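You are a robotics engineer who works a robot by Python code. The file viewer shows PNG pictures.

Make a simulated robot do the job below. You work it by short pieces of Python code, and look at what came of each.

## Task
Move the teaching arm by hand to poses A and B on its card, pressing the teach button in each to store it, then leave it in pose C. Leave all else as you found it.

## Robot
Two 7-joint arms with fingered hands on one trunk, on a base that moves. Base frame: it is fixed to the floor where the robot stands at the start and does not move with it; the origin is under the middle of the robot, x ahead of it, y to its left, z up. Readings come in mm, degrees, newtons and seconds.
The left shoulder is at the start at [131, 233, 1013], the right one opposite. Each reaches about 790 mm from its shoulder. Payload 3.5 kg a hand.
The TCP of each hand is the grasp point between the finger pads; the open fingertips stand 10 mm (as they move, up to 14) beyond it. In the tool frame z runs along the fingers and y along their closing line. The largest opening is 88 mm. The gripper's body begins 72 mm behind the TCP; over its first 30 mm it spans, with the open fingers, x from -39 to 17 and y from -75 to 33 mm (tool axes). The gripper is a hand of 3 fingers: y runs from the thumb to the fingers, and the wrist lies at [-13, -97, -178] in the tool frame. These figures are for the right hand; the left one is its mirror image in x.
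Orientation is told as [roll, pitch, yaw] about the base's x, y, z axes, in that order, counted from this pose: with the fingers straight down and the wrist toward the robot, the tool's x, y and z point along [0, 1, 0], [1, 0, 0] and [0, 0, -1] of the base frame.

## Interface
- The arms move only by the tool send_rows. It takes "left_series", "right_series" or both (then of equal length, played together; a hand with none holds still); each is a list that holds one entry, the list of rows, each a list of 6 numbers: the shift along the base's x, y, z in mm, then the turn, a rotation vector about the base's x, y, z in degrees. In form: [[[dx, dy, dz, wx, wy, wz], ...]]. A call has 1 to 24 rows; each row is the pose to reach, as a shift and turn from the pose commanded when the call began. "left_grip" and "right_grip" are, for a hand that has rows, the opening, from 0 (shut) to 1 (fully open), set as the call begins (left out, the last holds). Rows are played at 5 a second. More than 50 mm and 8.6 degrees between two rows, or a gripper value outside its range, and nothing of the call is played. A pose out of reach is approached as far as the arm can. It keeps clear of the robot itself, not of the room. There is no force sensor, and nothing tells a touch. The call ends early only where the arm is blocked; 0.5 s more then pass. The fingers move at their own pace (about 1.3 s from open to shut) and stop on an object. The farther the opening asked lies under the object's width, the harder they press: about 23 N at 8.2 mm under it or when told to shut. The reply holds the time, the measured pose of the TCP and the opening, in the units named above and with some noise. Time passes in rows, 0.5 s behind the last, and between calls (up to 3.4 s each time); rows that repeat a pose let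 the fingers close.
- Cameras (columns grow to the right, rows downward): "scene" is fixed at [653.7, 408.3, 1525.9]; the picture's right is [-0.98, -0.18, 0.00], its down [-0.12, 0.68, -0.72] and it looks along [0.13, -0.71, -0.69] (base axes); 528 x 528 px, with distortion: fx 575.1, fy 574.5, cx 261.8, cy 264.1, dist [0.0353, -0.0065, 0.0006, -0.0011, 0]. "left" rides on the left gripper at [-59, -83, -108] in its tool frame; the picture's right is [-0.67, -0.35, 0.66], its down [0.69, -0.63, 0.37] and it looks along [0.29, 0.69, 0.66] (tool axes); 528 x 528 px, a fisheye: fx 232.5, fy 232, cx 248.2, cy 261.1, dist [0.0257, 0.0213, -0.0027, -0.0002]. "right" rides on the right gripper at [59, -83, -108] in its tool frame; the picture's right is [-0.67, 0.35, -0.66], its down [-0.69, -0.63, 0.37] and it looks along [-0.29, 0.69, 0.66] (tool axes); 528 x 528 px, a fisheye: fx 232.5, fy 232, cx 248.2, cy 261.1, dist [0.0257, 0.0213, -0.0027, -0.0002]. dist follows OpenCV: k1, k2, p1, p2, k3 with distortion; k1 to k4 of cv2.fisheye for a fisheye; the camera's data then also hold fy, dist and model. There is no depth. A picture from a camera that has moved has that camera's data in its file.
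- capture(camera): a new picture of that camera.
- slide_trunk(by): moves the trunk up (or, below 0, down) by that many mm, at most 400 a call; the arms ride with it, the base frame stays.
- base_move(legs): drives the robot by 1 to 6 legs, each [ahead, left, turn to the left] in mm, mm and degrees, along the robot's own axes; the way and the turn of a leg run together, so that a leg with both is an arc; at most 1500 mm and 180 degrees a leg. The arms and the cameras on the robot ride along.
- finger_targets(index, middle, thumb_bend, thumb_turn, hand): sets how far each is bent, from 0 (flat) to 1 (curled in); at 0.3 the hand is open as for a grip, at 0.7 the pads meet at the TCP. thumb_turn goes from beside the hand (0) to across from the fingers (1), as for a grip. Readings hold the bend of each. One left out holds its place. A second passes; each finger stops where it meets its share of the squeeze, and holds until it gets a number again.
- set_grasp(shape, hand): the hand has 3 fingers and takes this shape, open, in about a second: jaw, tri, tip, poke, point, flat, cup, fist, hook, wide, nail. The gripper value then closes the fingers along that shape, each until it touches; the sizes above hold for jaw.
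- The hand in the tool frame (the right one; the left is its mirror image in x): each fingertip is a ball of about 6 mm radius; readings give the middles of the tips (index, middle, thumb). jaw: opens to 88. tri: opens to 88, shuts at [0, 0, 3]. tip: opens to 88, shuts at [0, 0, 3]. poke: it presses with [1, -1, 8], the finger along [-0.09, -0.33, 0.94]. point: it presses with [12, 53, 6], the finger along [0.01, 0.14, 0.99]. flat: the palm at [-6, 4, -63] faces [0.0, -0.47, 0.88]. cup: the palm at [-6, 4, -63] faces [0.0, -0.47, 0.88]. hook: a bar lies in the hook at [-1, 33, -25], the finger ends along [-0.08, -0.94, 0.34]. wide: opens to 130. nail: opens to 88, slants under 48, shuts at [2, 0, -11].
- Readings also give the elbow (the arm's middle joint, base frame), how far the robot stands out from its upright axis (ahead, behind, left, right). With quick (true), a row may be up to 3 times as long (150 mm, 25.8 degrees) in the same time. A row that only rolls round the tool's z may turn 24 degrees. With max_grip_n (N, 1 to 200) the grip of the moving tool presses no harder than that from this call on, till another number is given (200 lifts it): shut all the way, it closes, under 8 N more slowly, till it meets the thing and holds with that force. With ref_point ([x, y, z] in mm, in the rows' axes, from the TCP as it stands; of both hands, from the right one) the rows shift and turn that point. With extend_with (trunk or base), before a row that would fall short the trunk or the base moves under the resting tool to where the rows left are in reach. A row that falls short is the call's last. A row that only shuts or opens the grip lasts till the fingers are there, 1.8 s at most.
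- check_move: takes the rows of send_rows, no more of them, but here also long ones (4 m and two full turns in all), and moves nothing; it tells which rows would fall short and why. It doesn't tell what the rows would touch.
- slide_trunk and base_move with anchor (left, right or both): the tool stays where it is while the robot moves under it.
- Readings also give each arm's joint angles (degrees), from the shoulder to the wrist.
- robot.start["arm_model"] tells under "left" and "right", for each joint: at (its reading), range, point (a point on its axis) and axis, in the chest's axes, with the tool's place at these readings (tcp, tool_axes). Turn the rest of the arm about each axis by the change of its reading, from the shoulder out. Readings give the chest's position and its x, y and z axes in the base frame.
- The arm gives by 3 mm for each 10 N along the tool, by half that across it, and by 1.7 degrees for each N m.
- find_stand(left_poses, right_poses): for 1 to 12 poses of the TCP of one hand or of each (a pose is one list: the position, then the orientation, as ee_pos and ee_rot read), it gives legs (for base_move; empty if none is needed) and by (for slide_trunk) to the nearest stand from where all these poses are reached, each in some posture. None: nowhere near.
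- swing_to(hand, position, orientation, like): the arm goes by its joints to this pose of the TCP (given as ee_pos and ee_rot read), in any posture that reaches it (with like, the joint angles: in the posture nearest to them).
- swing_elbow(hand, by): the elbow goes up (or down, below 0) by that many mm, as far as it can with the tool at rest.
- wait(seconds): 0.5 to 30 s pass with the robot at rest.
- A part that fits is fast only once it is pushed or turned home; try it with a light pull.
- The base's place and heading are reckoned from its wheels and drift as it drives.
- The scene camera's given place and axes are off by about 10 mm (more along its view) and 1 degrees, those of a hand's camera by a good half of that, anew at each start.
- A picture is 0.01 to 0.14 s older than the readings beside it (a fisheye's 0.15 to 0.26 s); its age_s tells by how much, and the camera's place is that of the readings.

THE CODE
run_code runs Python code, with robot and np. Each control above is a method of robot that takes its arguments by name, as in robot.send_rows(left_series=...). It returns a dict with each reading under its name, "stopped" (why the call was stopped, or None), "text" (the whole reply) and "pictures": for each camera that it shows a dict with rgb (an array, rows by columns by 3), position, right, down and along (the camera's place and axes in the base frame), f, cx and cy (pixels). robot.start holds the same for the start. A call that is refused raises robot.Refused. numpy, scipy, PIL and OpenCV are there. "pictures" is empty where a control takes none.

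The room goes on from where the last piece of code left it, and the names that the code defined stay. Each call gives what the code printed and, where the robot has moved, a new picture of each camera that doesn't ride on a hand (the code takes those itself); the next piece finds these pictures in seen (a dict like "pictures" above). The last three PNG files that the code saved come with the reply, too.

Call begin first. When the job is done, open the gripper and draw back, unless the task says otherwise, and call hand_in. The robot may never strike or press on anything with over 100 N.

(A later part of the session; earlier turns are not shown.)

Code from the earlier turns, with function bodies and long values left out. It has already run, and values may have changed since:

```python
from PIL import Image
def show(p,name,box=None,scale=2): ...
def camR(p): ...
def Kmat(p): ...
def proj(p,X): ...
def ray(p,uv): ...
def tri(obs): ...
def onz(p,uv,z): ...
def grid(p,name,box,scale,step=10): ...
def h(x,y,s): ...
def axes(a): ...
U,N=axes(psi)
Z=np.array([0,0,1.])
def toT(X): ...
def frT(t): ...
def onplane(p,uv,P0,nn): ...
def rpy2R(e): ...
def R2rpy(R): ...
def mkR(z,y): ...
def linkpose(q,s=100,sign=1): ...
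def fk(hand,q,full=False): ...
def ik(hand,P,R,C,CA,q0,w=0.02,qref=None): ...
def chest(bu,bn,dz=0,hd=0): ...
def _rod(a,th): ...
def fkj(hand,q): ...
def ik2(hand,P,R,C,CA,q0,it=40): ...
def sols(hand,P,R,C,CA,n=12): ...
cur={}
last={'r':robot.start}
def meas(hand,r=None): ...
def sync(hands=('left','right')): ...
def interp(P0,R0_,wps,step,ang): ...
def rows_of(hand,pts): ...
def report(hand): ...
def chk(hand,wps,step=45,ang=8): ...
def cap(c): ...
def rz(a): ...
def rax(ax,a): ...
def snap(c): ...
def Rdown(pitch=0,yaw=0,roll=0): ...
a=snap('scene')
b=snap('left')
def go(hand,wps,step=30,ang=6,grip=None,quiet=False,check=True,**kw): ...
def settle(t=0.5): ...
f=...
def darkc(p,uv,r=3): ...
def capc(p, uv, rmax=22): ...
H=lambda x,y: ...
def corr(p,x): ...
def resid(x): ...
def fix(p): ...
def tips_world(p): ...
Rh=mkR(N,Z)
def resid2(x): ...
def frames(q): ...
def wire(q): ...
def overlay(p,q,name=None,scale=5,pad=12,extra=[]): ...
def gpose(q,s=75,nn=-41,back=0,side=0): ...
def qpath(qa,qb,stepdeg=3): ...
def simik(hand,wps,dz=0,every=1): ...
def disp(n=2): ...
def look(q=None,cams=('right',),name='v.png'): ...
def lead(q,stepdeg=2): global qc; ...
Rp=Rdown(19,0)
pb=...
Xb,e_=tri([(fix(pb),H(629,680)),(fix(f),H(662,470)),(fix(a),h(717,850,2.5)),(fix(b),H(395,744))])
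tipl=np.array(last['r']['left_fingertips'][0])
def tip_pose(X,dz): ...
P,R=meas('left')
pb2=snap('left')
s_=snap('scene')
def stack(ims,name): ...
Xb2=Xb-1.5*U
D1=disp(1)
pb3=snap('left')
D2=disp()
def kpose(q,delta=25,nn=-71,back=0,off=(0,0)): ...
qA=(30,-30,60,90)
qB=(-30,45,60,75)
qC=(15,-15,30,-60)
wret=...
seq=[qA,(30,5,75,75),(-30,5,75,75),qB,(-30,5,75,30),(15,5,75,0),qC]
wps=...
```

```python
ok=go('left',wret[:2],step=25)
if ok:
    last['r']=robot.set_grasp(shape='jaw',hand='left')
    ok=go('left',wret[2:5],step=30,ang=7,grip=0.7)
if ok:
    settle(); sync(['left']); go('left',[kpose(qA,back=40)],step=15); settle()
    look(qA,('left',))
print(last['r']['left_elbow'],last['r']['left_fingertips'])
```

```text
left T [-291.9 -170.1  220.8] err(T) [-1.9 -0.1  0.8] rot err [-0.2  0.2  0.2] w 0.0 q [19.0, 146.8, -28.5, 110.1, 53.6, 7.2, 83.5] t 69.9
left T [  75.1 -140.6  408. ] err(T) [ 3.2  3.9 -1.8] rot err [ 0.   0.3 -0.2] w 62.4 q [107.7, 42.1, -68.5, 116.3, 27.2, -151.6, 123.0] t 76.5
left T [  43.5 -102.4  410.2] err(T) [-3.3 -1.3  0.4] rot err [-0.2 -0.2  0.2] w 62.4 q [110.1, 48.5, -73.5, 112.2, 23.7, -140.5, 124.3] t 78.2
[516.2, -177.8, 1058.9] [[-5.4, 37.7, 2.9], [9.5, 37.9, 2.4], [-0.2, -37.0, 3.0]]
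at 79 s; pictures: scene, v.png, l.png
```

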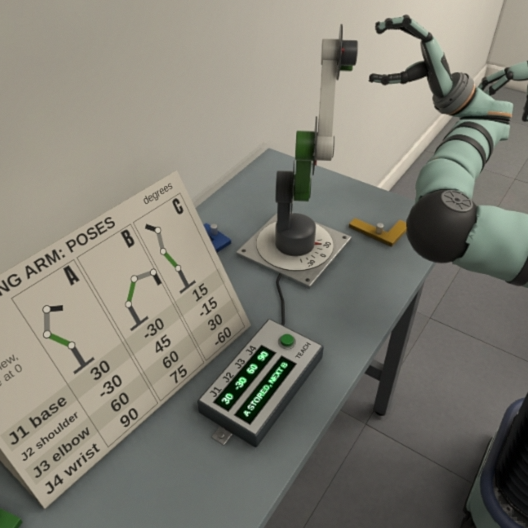

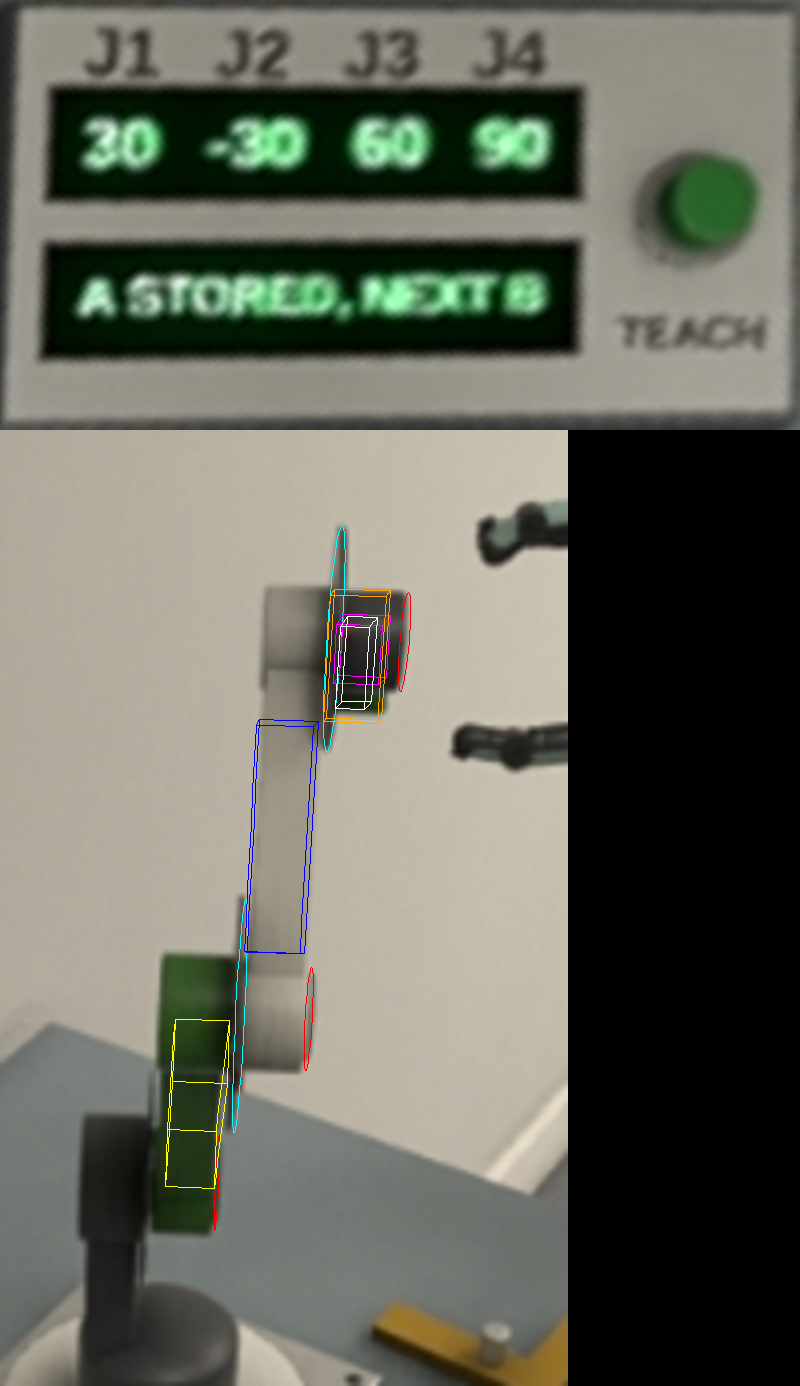

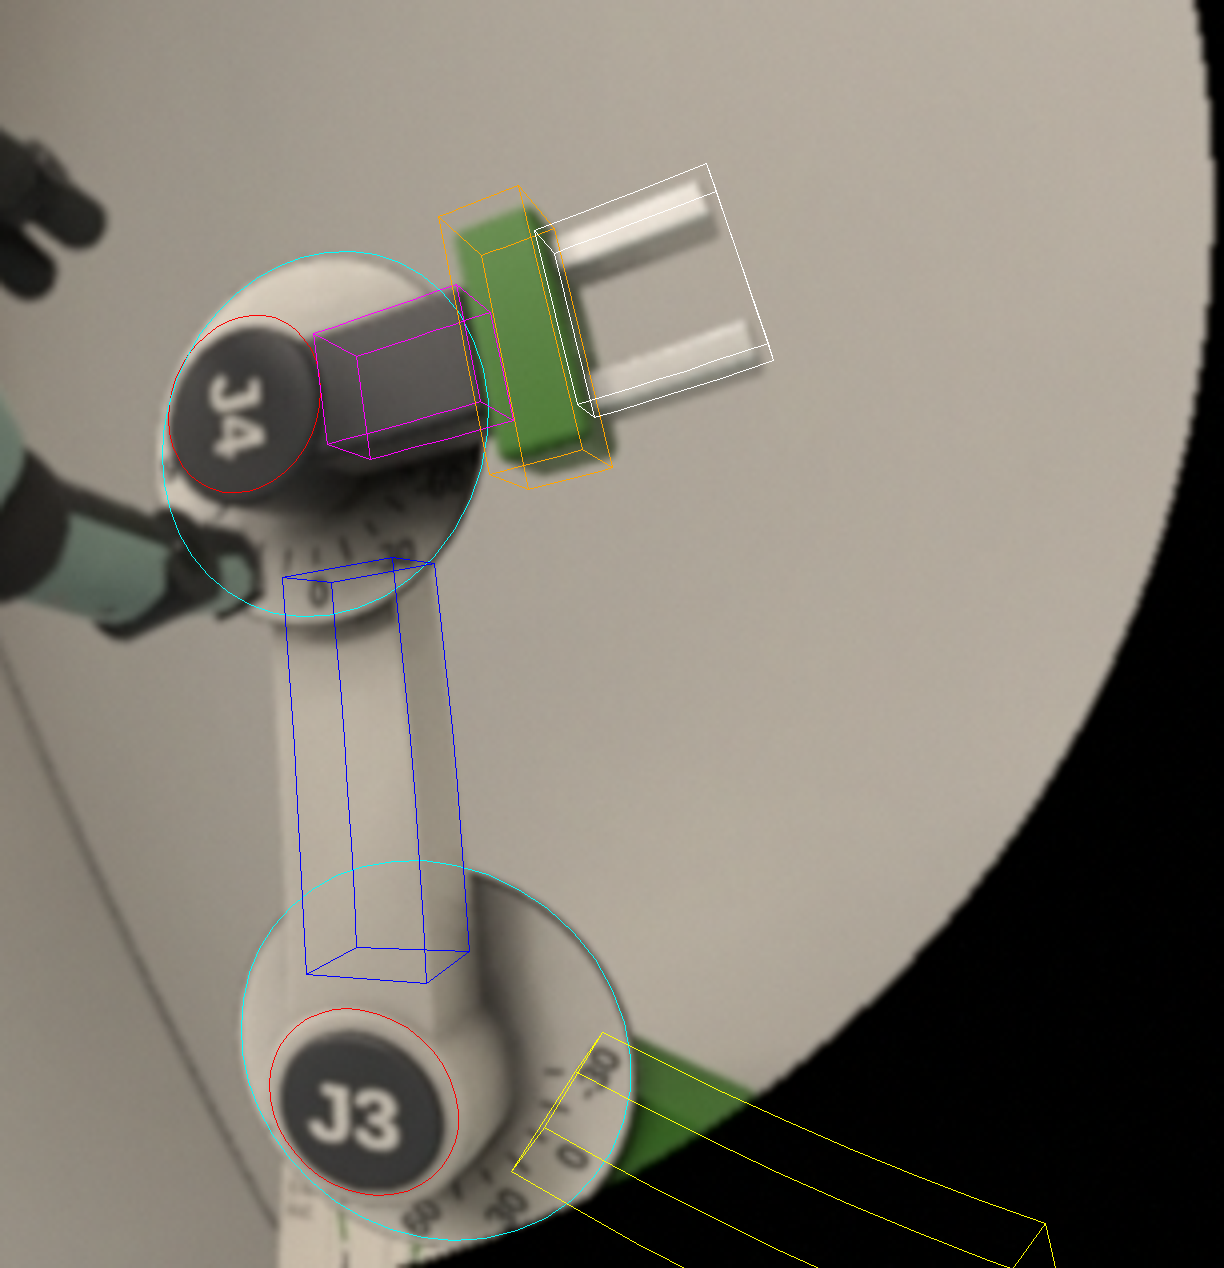

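```python
r=robot.swing_elbow(hand='left',by=-120); last['r']=r; print(toT(r['left_elbow']),r['left_joint angles']); settle(); sync(['left'])
seq=[qA,(30,5,75,75),(-30,5,75,75),qB]
chk('left',[kpose(qA)]+[kpose(q) for qa,qb in zip(seq,seq[1:]) for q in qpath(qa,qb,10)]+[kpose(qB,back=50)])
go('left',[kpose(qA,back=15,off=(0,-1.5))],step=10); settle(); report('left')
def trim(hand='left',n=3):
    # re-zero the bookkeeping on the measured pose (free air only)
    Ps=[];
    for i in range(n):
        settle(); Ps.append(meas(hand)[0])
    cur[hand]=(np.mean(Ps,0),meas(hand)[1]); return np.array(Ps)
print(trim())
go('left',[kpose(qA,off=(0,-1.5))],step=5)
look(qA,('left',))
```

```text
[-145.48 -312.08  201.7 ] [88.5, 36.0, -46.0, 111.5, -12.0, -113.5, 87.6]
every row is in reach
left fingertips at the last pose, as now bent (base frame): [[440.0, -531.0, 980.0], [445.0, -527.0, 992.0], [495.0, -489.0, 953.0]]
left T [ 34.3 -81.1 407.8] err(T) [ 0.1 -1.6 -0.5] rot err [-0.1 -0.1  0.1] w 62.4 q [88.5, 37.8, -46.1, 107.7, -13.0, -109.3, 89.6] t 81.4
left T [ 33.7 -81.  407.9] err(T) [-0.5 -1.4 -0.4] rot err [-0.1 -0.1 -0.1] w 62.4 q [88.5, 37.9, -46.1, 107.7, -13.0, -109.2, 89.6] t 81.9
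[[ 652.  -455.  1149.4]
 [ 652.  -455.  1149.4]
 [ 652.  -455.  1149.4]]
left T [ 27.5 -67.1 409.1] err(T) [ 0.8 -0.5  0.8] rot err [-0.1 -0.1 -0. ] w 62.4 q [88.7, 38.7, -46.1, 105.3, -13.6, -106.7, 90.6] t 84.7
at 85 s; pictures: scene, v.png, l.png
```

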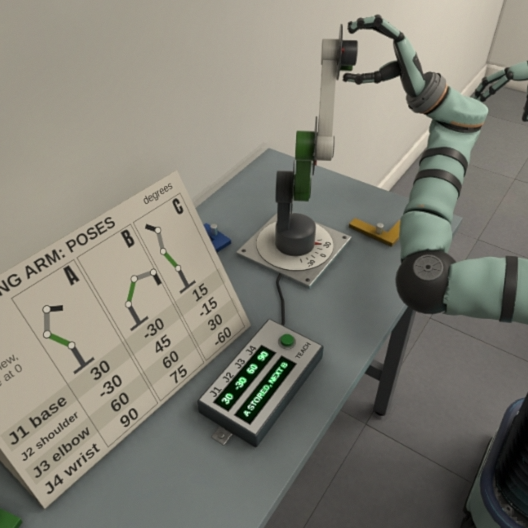

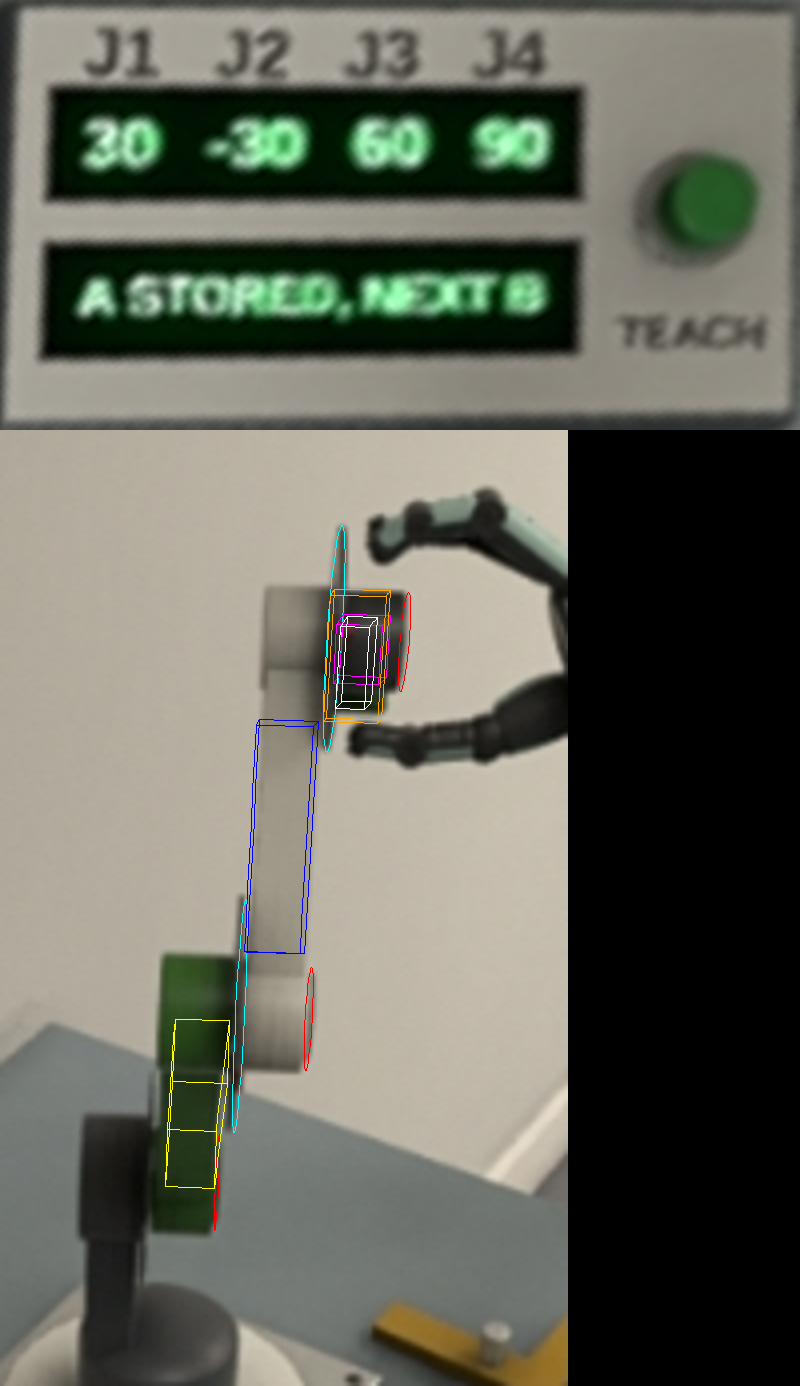

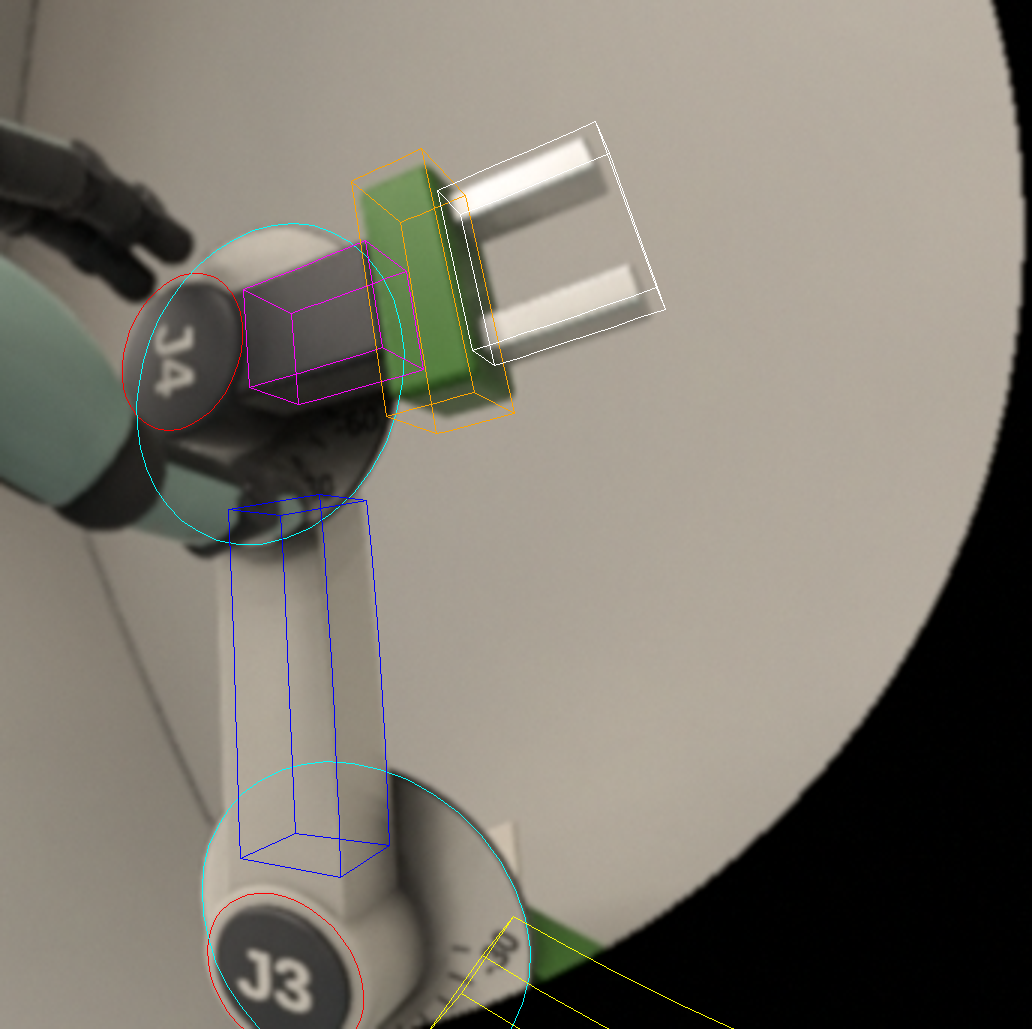

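```python
KP=dict(off=(-0.5,-1.5),nn=-69.5)
go('left',[kpose(qA,**KP)],grip=0.48)
go('left',[cur['left']]*3,grip=0.0)
print(last['r']['left_fingertips']); D1=disp()
qk=np.array(qA,float)
def klead(q,stepdeg=2):
    global qk
    ok=go('left',[kpose(x,**KP) for x in qpath(qk,q,stepdeg)]+[kpose(q,**KP)],step=30,ang=8)
    if ok: qk=np.array(q,float)
    print(last['r']['left_fingertips'])
    return ok
if last['r']['left_grip_width']>25:
    klead((30,-20,68,80),1.5)
D1.save('d.png')
look((30,-20,68,80),('left',))
```

```text
left T [ 28.  -64.7 408.8] err(T) [1.6 0.3 0.5] rot err [-0.1 -0.1 -0.1] w 49.8 q [88.9, 38.6, -46.2, 104.7, -13.7, -106.4, 90.7] t 85.3
left T [ 28.3 -65.  409.2] err(T) [1.9 0.  0.9] rot err [ 0.  -0.2 -0. ] w 27.5 q [89.0, 38.6, -46.2, 104.7, -13.7, -106.3, 90.7] t 86.9
[[-4.4, 19.1, 2.3], [8.6, 19.5, 3.9], [0.2, -22.4, 2.6]]
left T [ 71.5 -33.4 391.2] err(T) [-6.1  2.  -1.3] rot err [0.1 0.5 0.6] w 23.2 q [93.9, 33.7, -52.3, 95.0, -13.0, -103.1, 87.2] t 88.7
[[-6.4, 15.6, 3.5], [9.9, 19.2, 2.3], [3.6, -23.2, 1.5]]
at 89 s; pictures: scene, d.png, v.png, l.png
```

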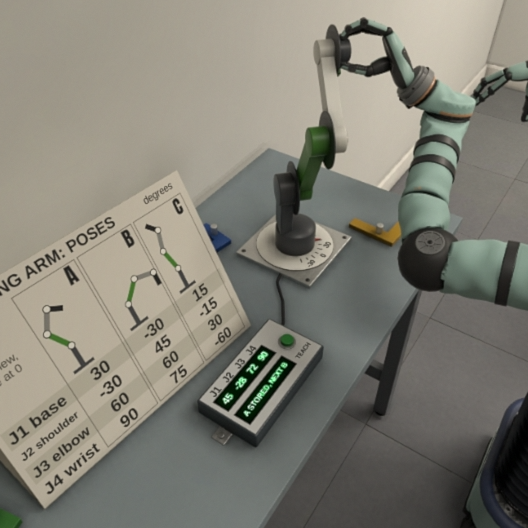

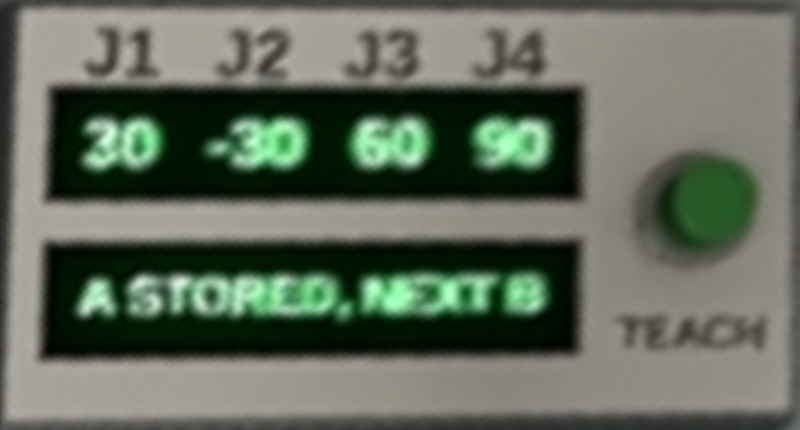

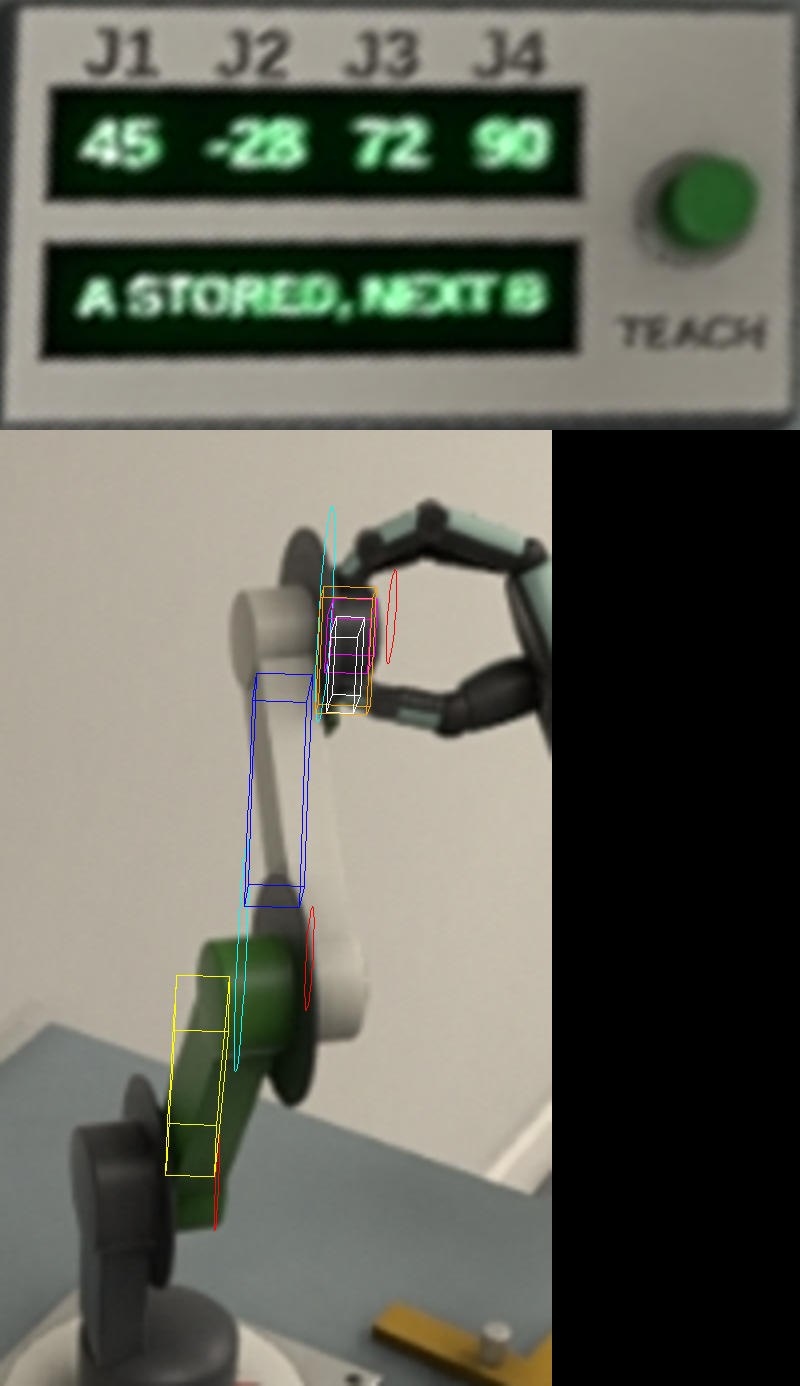

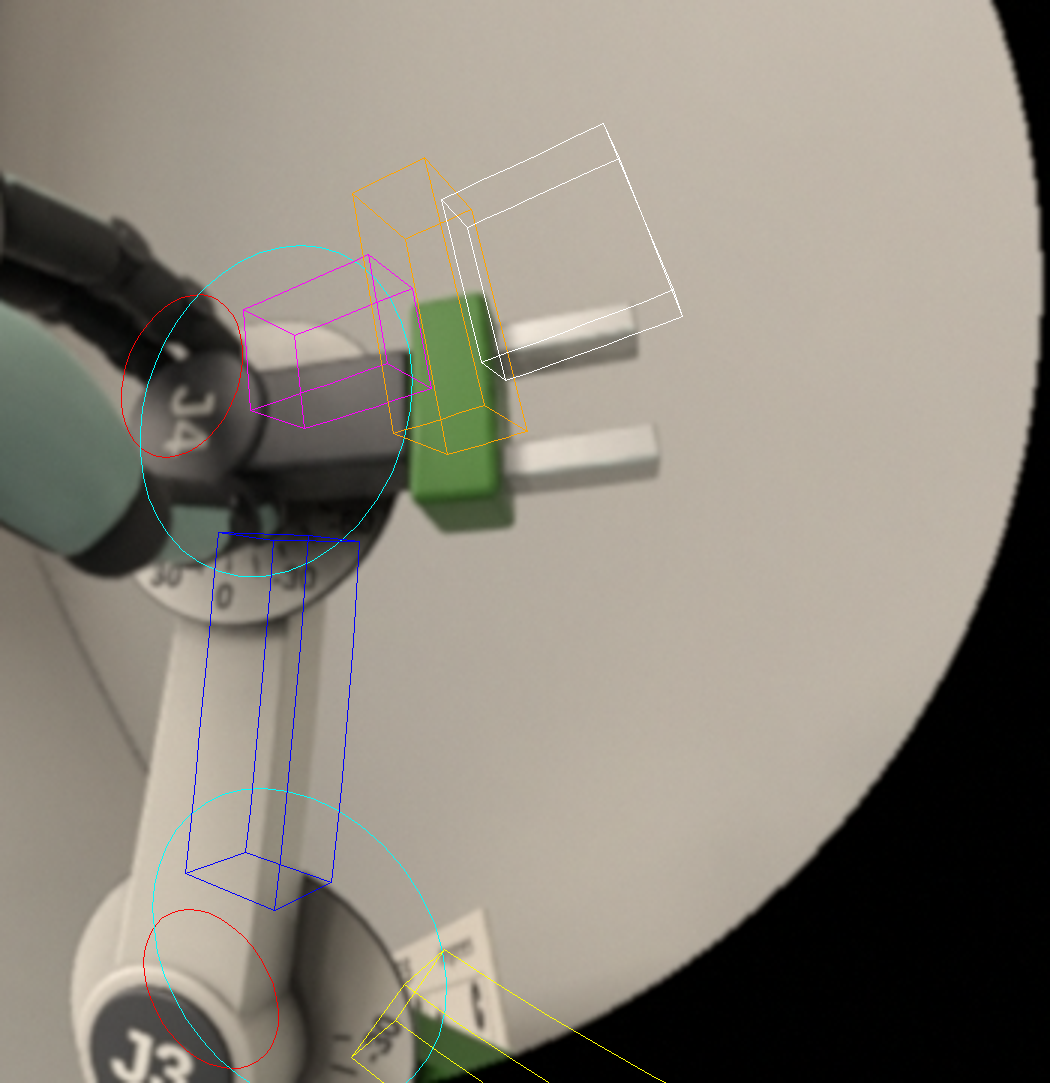

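```python
P,R=cur['left']; Pm,Rm=meas('left')
go('left',[((P+Pm)/2,R)],grip=0.7)
P,R=cur['left']
go('left',[(P-R[:,2]*60,R)],step=12)
settle()
look((45,-28,72,90),('left',))
```

```text
left T [ 74.7 -33.1 392. ] err(T) [0.2 1.3 0.2] rot err [0.1 0.1 0.3] w 60.0 q [93.6, 34.0, -52.4, 95.1, -13.4, -102.4, 87.5] t 90.1
left T [105.9 -85.1 392.1] err(T) [1.4 1.3 0.3] rot err [0.1 0.1 0.3] w 60.0 q [92.3, 28.9, -51.4, 102.8, -12.7, -111.6, 83.1] t 92.3
at 93 s; pictures: scene, v.png, l.png
```

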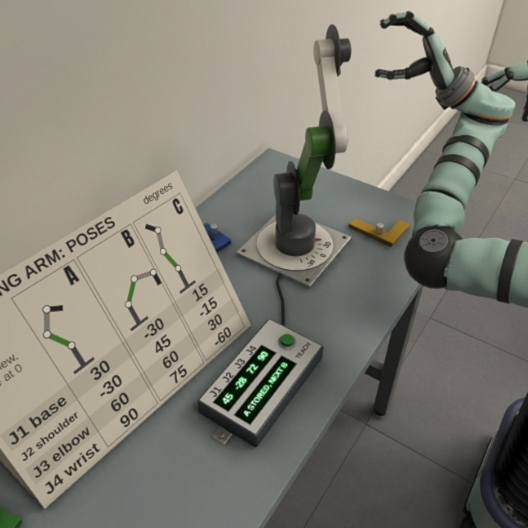

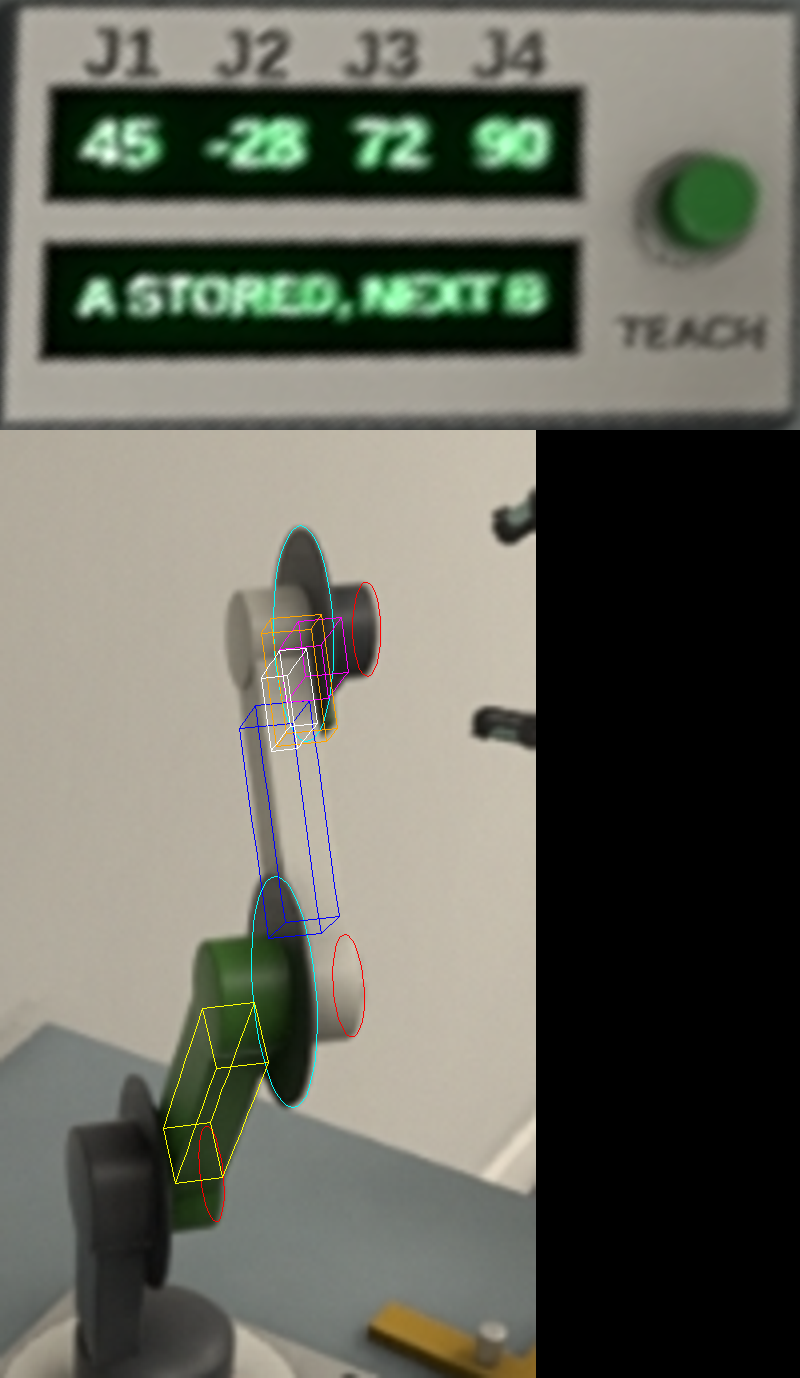

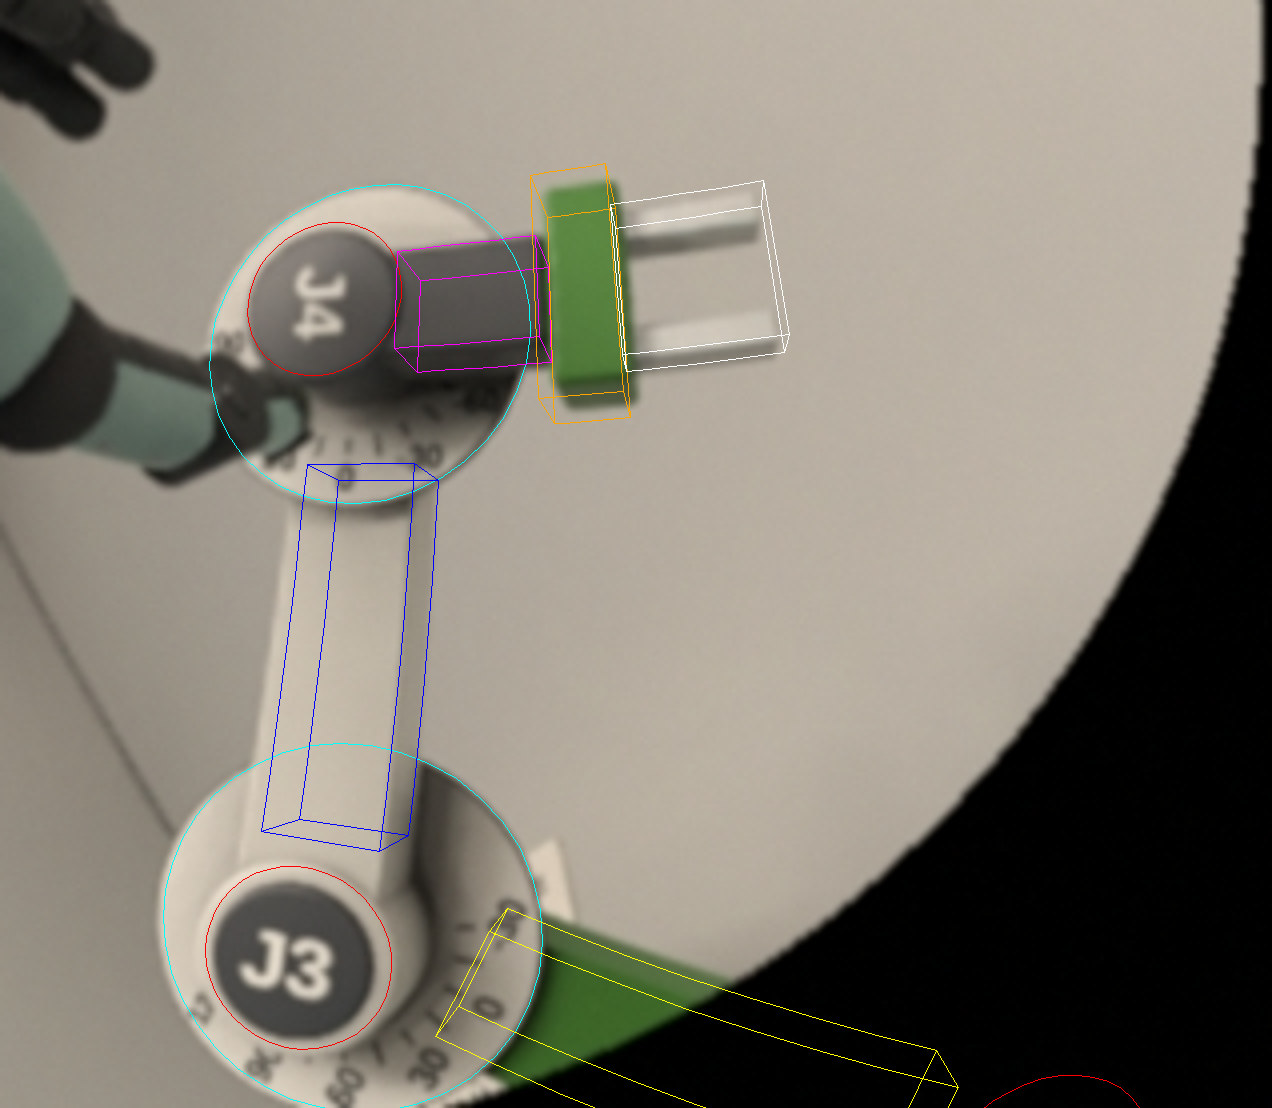

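```python
qn=(45,-28,72)
seq=[qn,(40,0,80),(20,20,75),(-30,20,75),(-30,45,60)]
wps=[gpose(qn,nn=-40,back=90),gpose(qn,nn=-40)]+[gpose(q,nn=-40) for qa,qb in zip(seq,seq[1:]) for q in qpath(qa,qb,12)]+[gpose(seq[-1],back=70)]
simik('left',wps,every=2)
chk('left',wps)
```

```text
[  76. -108.  345.] [  84.   -5.  -24.   68.  -51. -134.  146.] err 0.0 marg 18 elbow [  44. -348.  139.]
[ 35. -22. 344.] [  88.    3.  -24.   56.  -50. -118.  139.] err 0.0 marg 26 elbow [  10. -325.  164.]
[ 82.  17. 323.] [  91.    7.  -38.   52.  -45. -106.  121.] err 0.0 marg 30 elbow [   2. -319.  174.]
[135.   7. 294.] [ 84.  18. -50.  75. -39. -89. 106.] err 0.0 marg 41 elbow [ -64. -319.  148.]
[129. -40. 294.] [ 77.  34. -53.  99. -37. -76. 108.] err 0.0 marg 45 elbow [-151. -334.  142.]
[108. -82. 294.] [ 72.  50. -51. 112. -44. -58. 120.] err 0.0 marg 32 elbow [-231. -365.  156.]
[ 110. -110.  280.] [ 66.  54. -49. 115. -57. -46. 129.] err 0.0 marg 29 elbow [-255. -387.  149.]
[ 141. -127.  244.] [ 64.  49. -52. 114. -65. -45. 124.] err 0.0 marg 30 elbow [-241. -388.  127.]
[ 105. -189.  244.] [ 55.  58. -48. 129. -62. -48. 120.] err 0.0 marg 15 elbow [-284. -431.  126.]
every row is in reach
left fingertips at the last pose, as now bent (base frame): [[514.0, -489.0, 1019.0], [526.0, -482.0, 1024.0], [533.0, -474.0, 949.0]]
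at 93 s; pictures: scene
```

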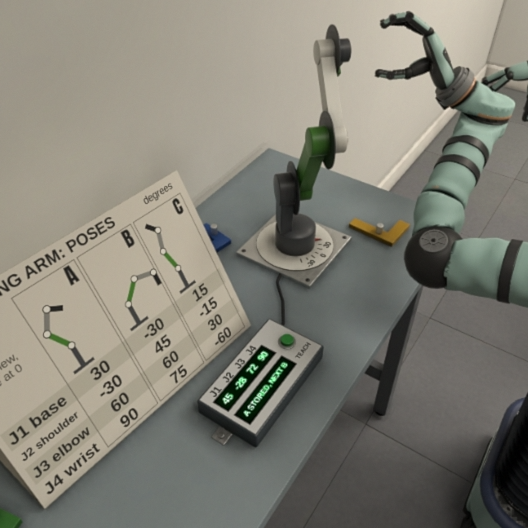

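```python
ok=go('left',[gpose(qn,nn=-40,back=90)],step=15,ang=5,grip=0.62)
trim(n=1)
ok=go('left',[gpose(qn,nn=-40,back=30,side=-1)],step=15)
trim(n=1)
ok=go('left',[gpose(qn,nn=-40,side=-1)],step=8)
settle()
look((45,-28,72,90),('left',))
```

```text
left T [  77.2 -109.8  345.3] err(T) [ 1.5 -1.6  0.1] rot err [ 0.3 -0.1  0.1] w 53.7 q [85.5, -1.6, -28.4, 70.9, -43.9, -139.4, 147.0] t 96.0
left T [ 33.8 -63.4 345.1] err(T) [0.  1.9 0.6] rot err [-0.3 -0.2  0.1] w 53.7 q [86.8, 3.4, -25.1, 65.9, -43.0, -132.7, 149.4] t 97.8
left T [ 11.8 -43.  344.1] err(T) [-0.7  1.  -0.4] rot err [-0.1  0.4 -0.2] w 53.7 q [87.3, 5.9, -24.1, 63.8, -42.2, -129.1, 149.9] t 99.5
at 100 s; pictures: scene, v.png, l.png
```

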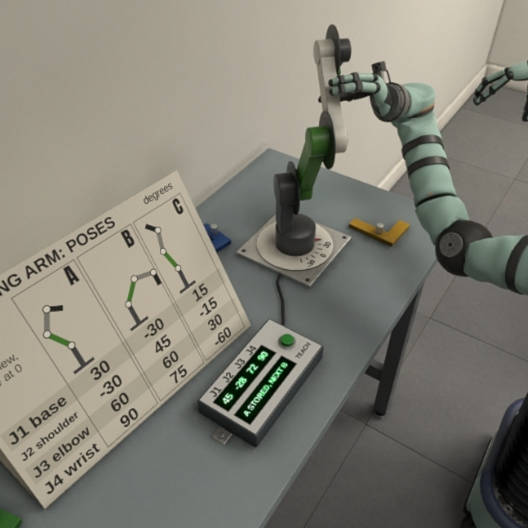

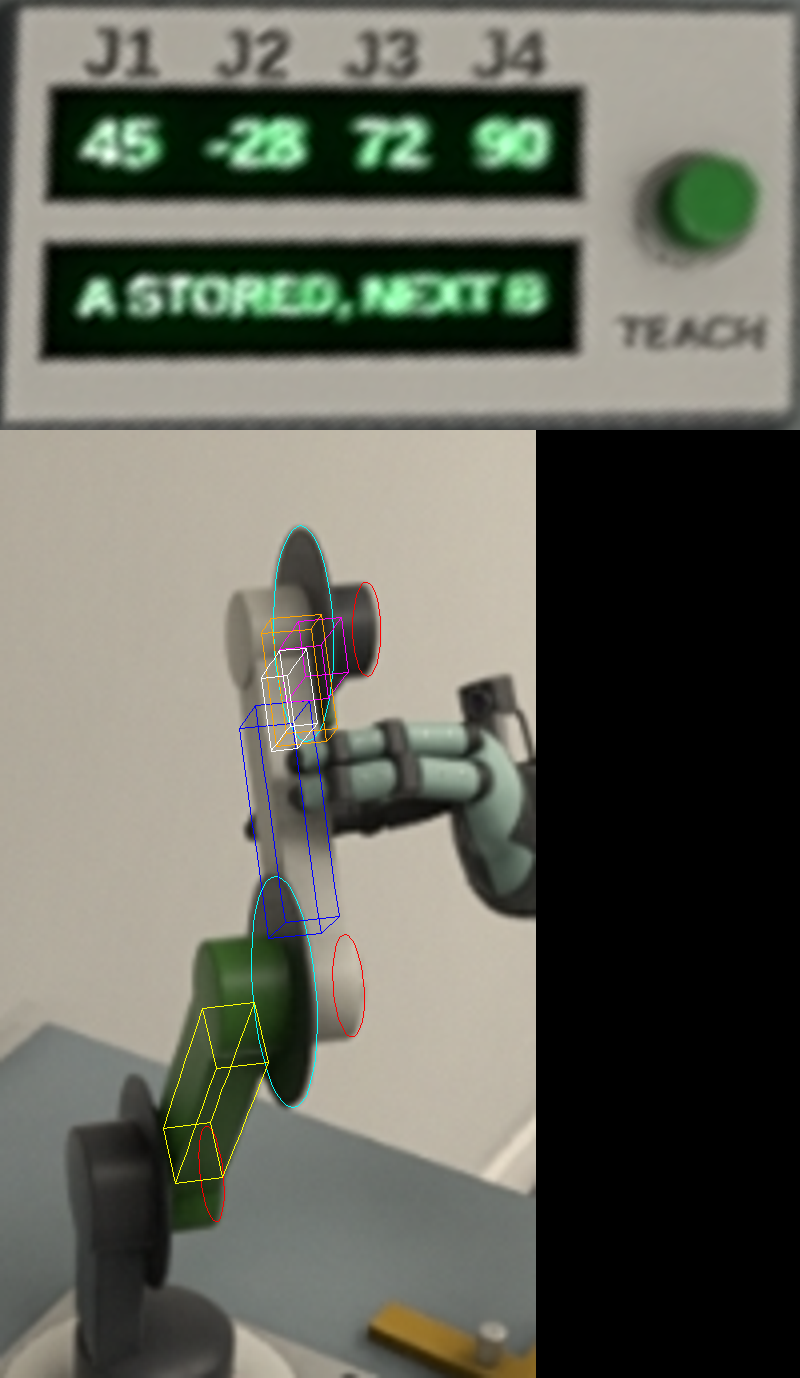

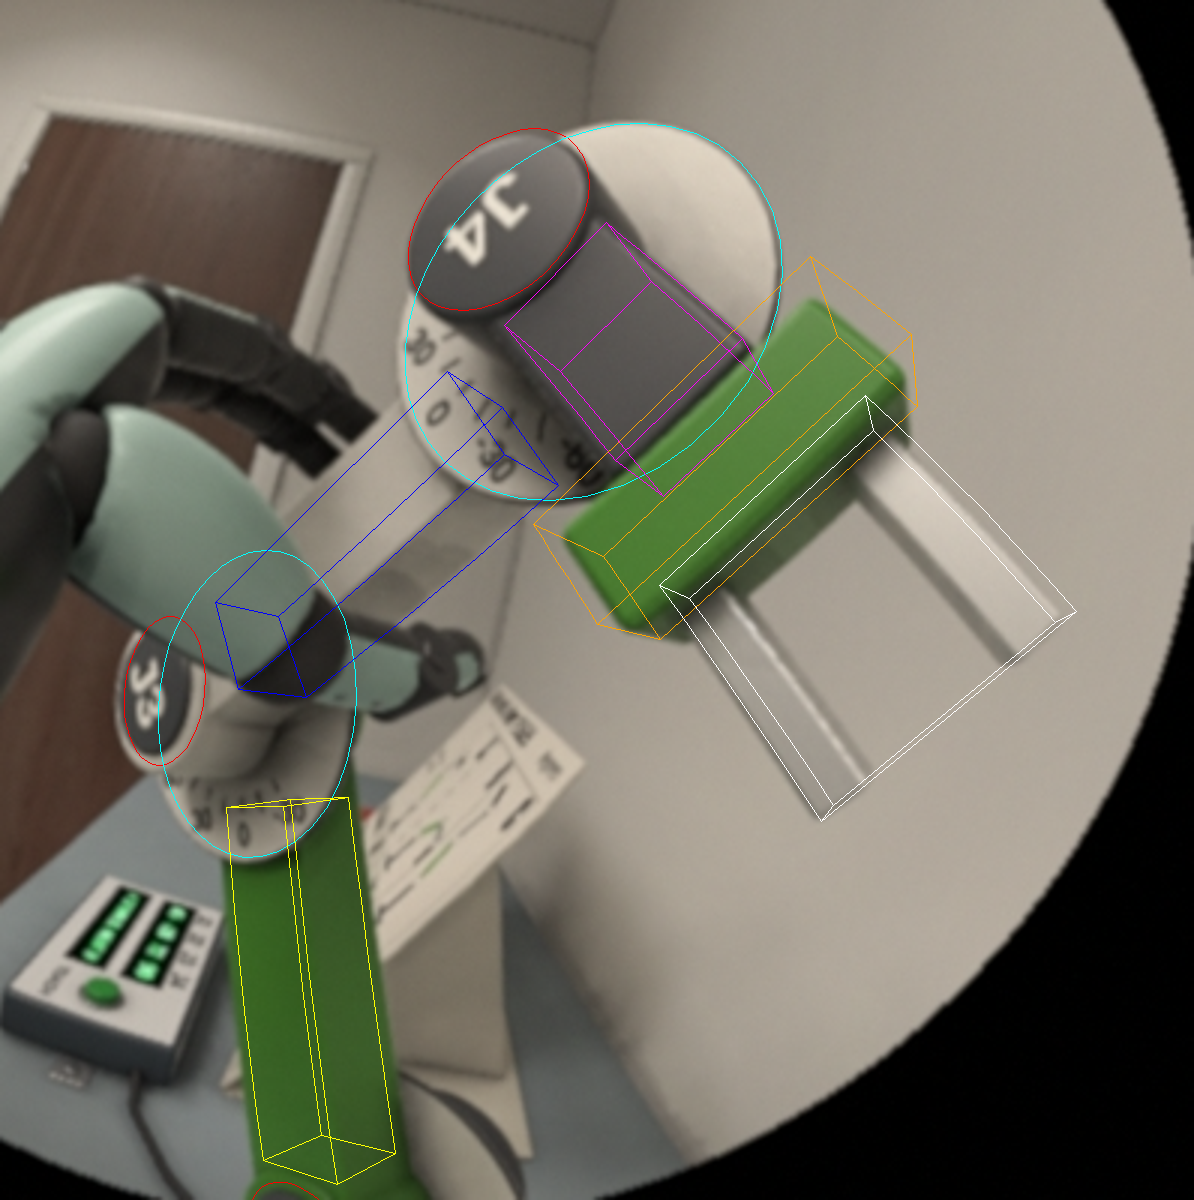

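```python
GP=dict(s=75,nn=-40,side=-1); qc=np.array(qn,float)
go('left',[cur['left']],grip=0.38)
go('left',[cur['left']]*3,grip=0.0)
print(last['r']['left_fingertips'])
lead((43,-20,76),1.2)
look((43,-20,76,90),('left',))
```

```text
left T [ 11.9 -43.3 344.2] err(T) [-0.6  0.8 -0.3] rot err [-0.1  0.4 -0.2] w 32.8 q [87.2, 5.9, -24.1, 63.8, -42.2, -129.1, 149.8] t 101.3
left T [ 11.7 -43.3 344.3] err(T) [-0.8  0.8 -0.2] rot err [-0.1  0.4 -0.2] w 21.6 q [87.3, 5.9, -24.2, 63.8, -42.2, -129.1, 149.8] t 102.6
[[-5.2, 18.0, 2.6], [9.9, 17.9, 2.6], [-0.1, -18.0, 1.2]]
left T [ 31.5 -25.5 340.7] err(T) [-1.6 -1.7 -0.8] rot err [-0.3  0.3 -0. ] w 21.4 q [88.7, 8.9, -31.9, 61.9, -38.4, -124.5, 140.6] t 104.9
[[-5.2, 18.0, 2.6], [8.6, 17.3, 2.9], [-0.4, -18.5, 3.1]]
at 105 s; pictures: scene, v.png, l.png
```

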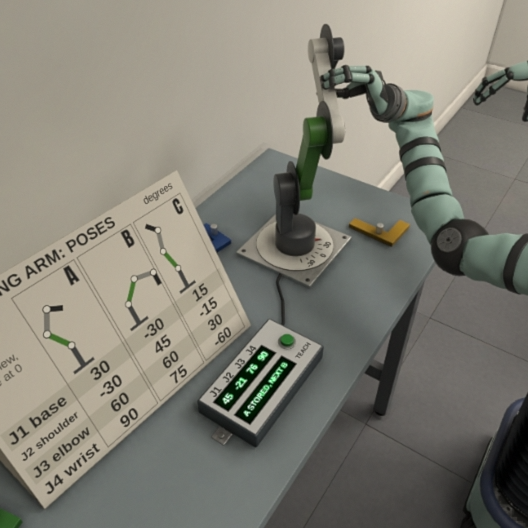

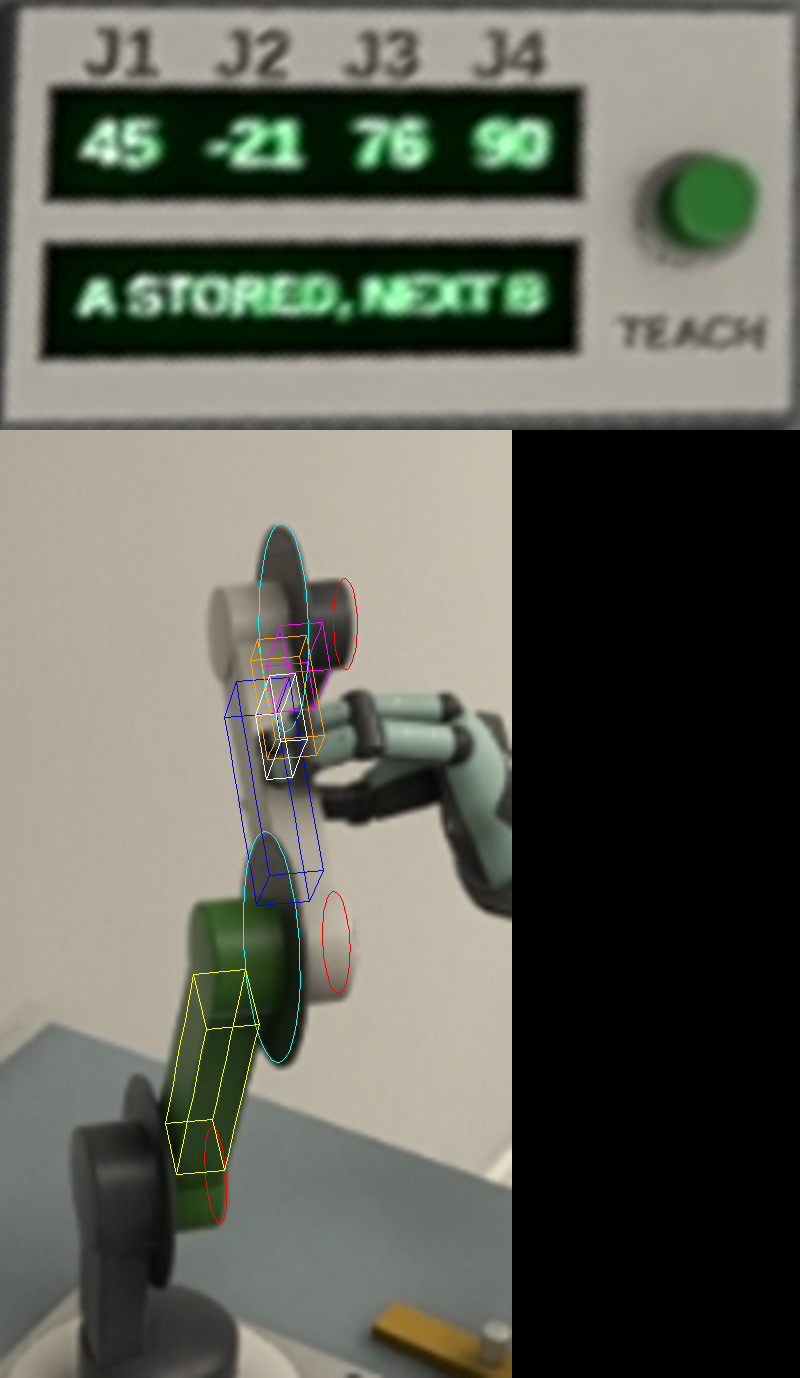

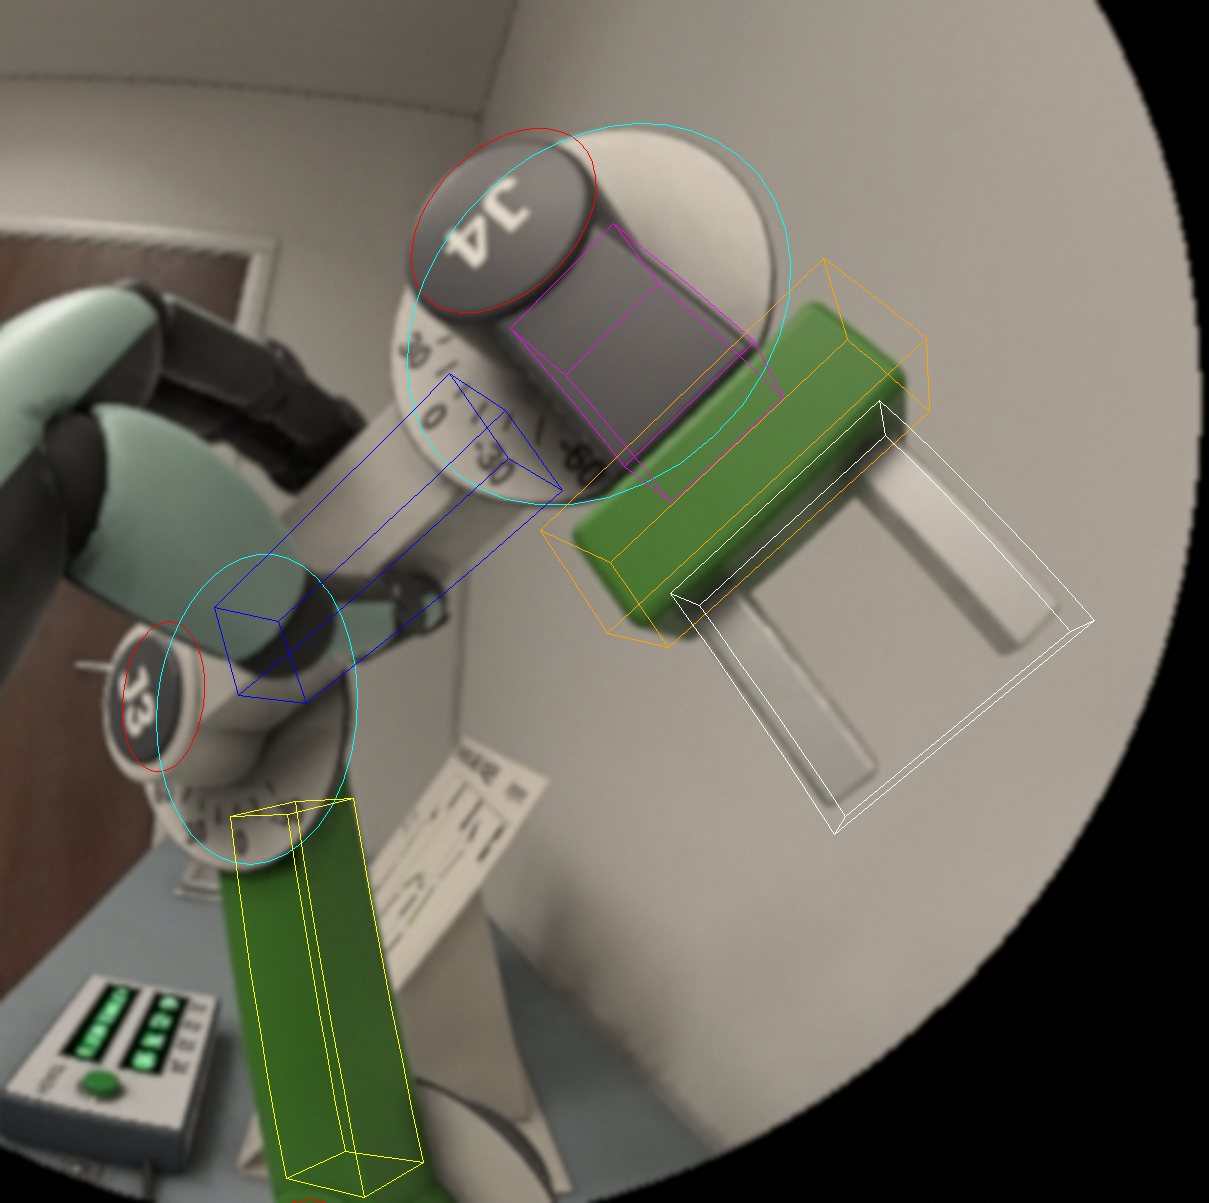

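```python
lead((43,0,82),1.5); D1=disp(1)
lead((30,10,80),1.5); D1.save('d.png')
look((30,10,80,90),('left',))
```

```text
left T [ 78.   21.7 318.4] err(T) [-3.7  0.2 -1. ] rot err [-0.3  0.4  0.2] w 21.4 q [93.7, 8.9, -43.7, 50.0, -35.7, -111.0, 122.0] t 108.9
[[-5.2, 18.0, 2.6], [8.6, 17.3, 2.9], [-0.3, -17.9, 1.1]]
left T [103.8  18.4 305.6] err(T) [-5.2  1.6 -1. ] rot err [-0.3  0.8  0.2] w 21.3 q [89.5, 17.4, -51.7, 67.6, -31.1, -101.4, 112.8] t 111.3
[[-4.3, 16.3, 2.9], [8.6, 17.3, 2.9], [1.3, -18.6, 2.8]]
at 111 s; pictures: scene, d.png, v.png, l.png
```

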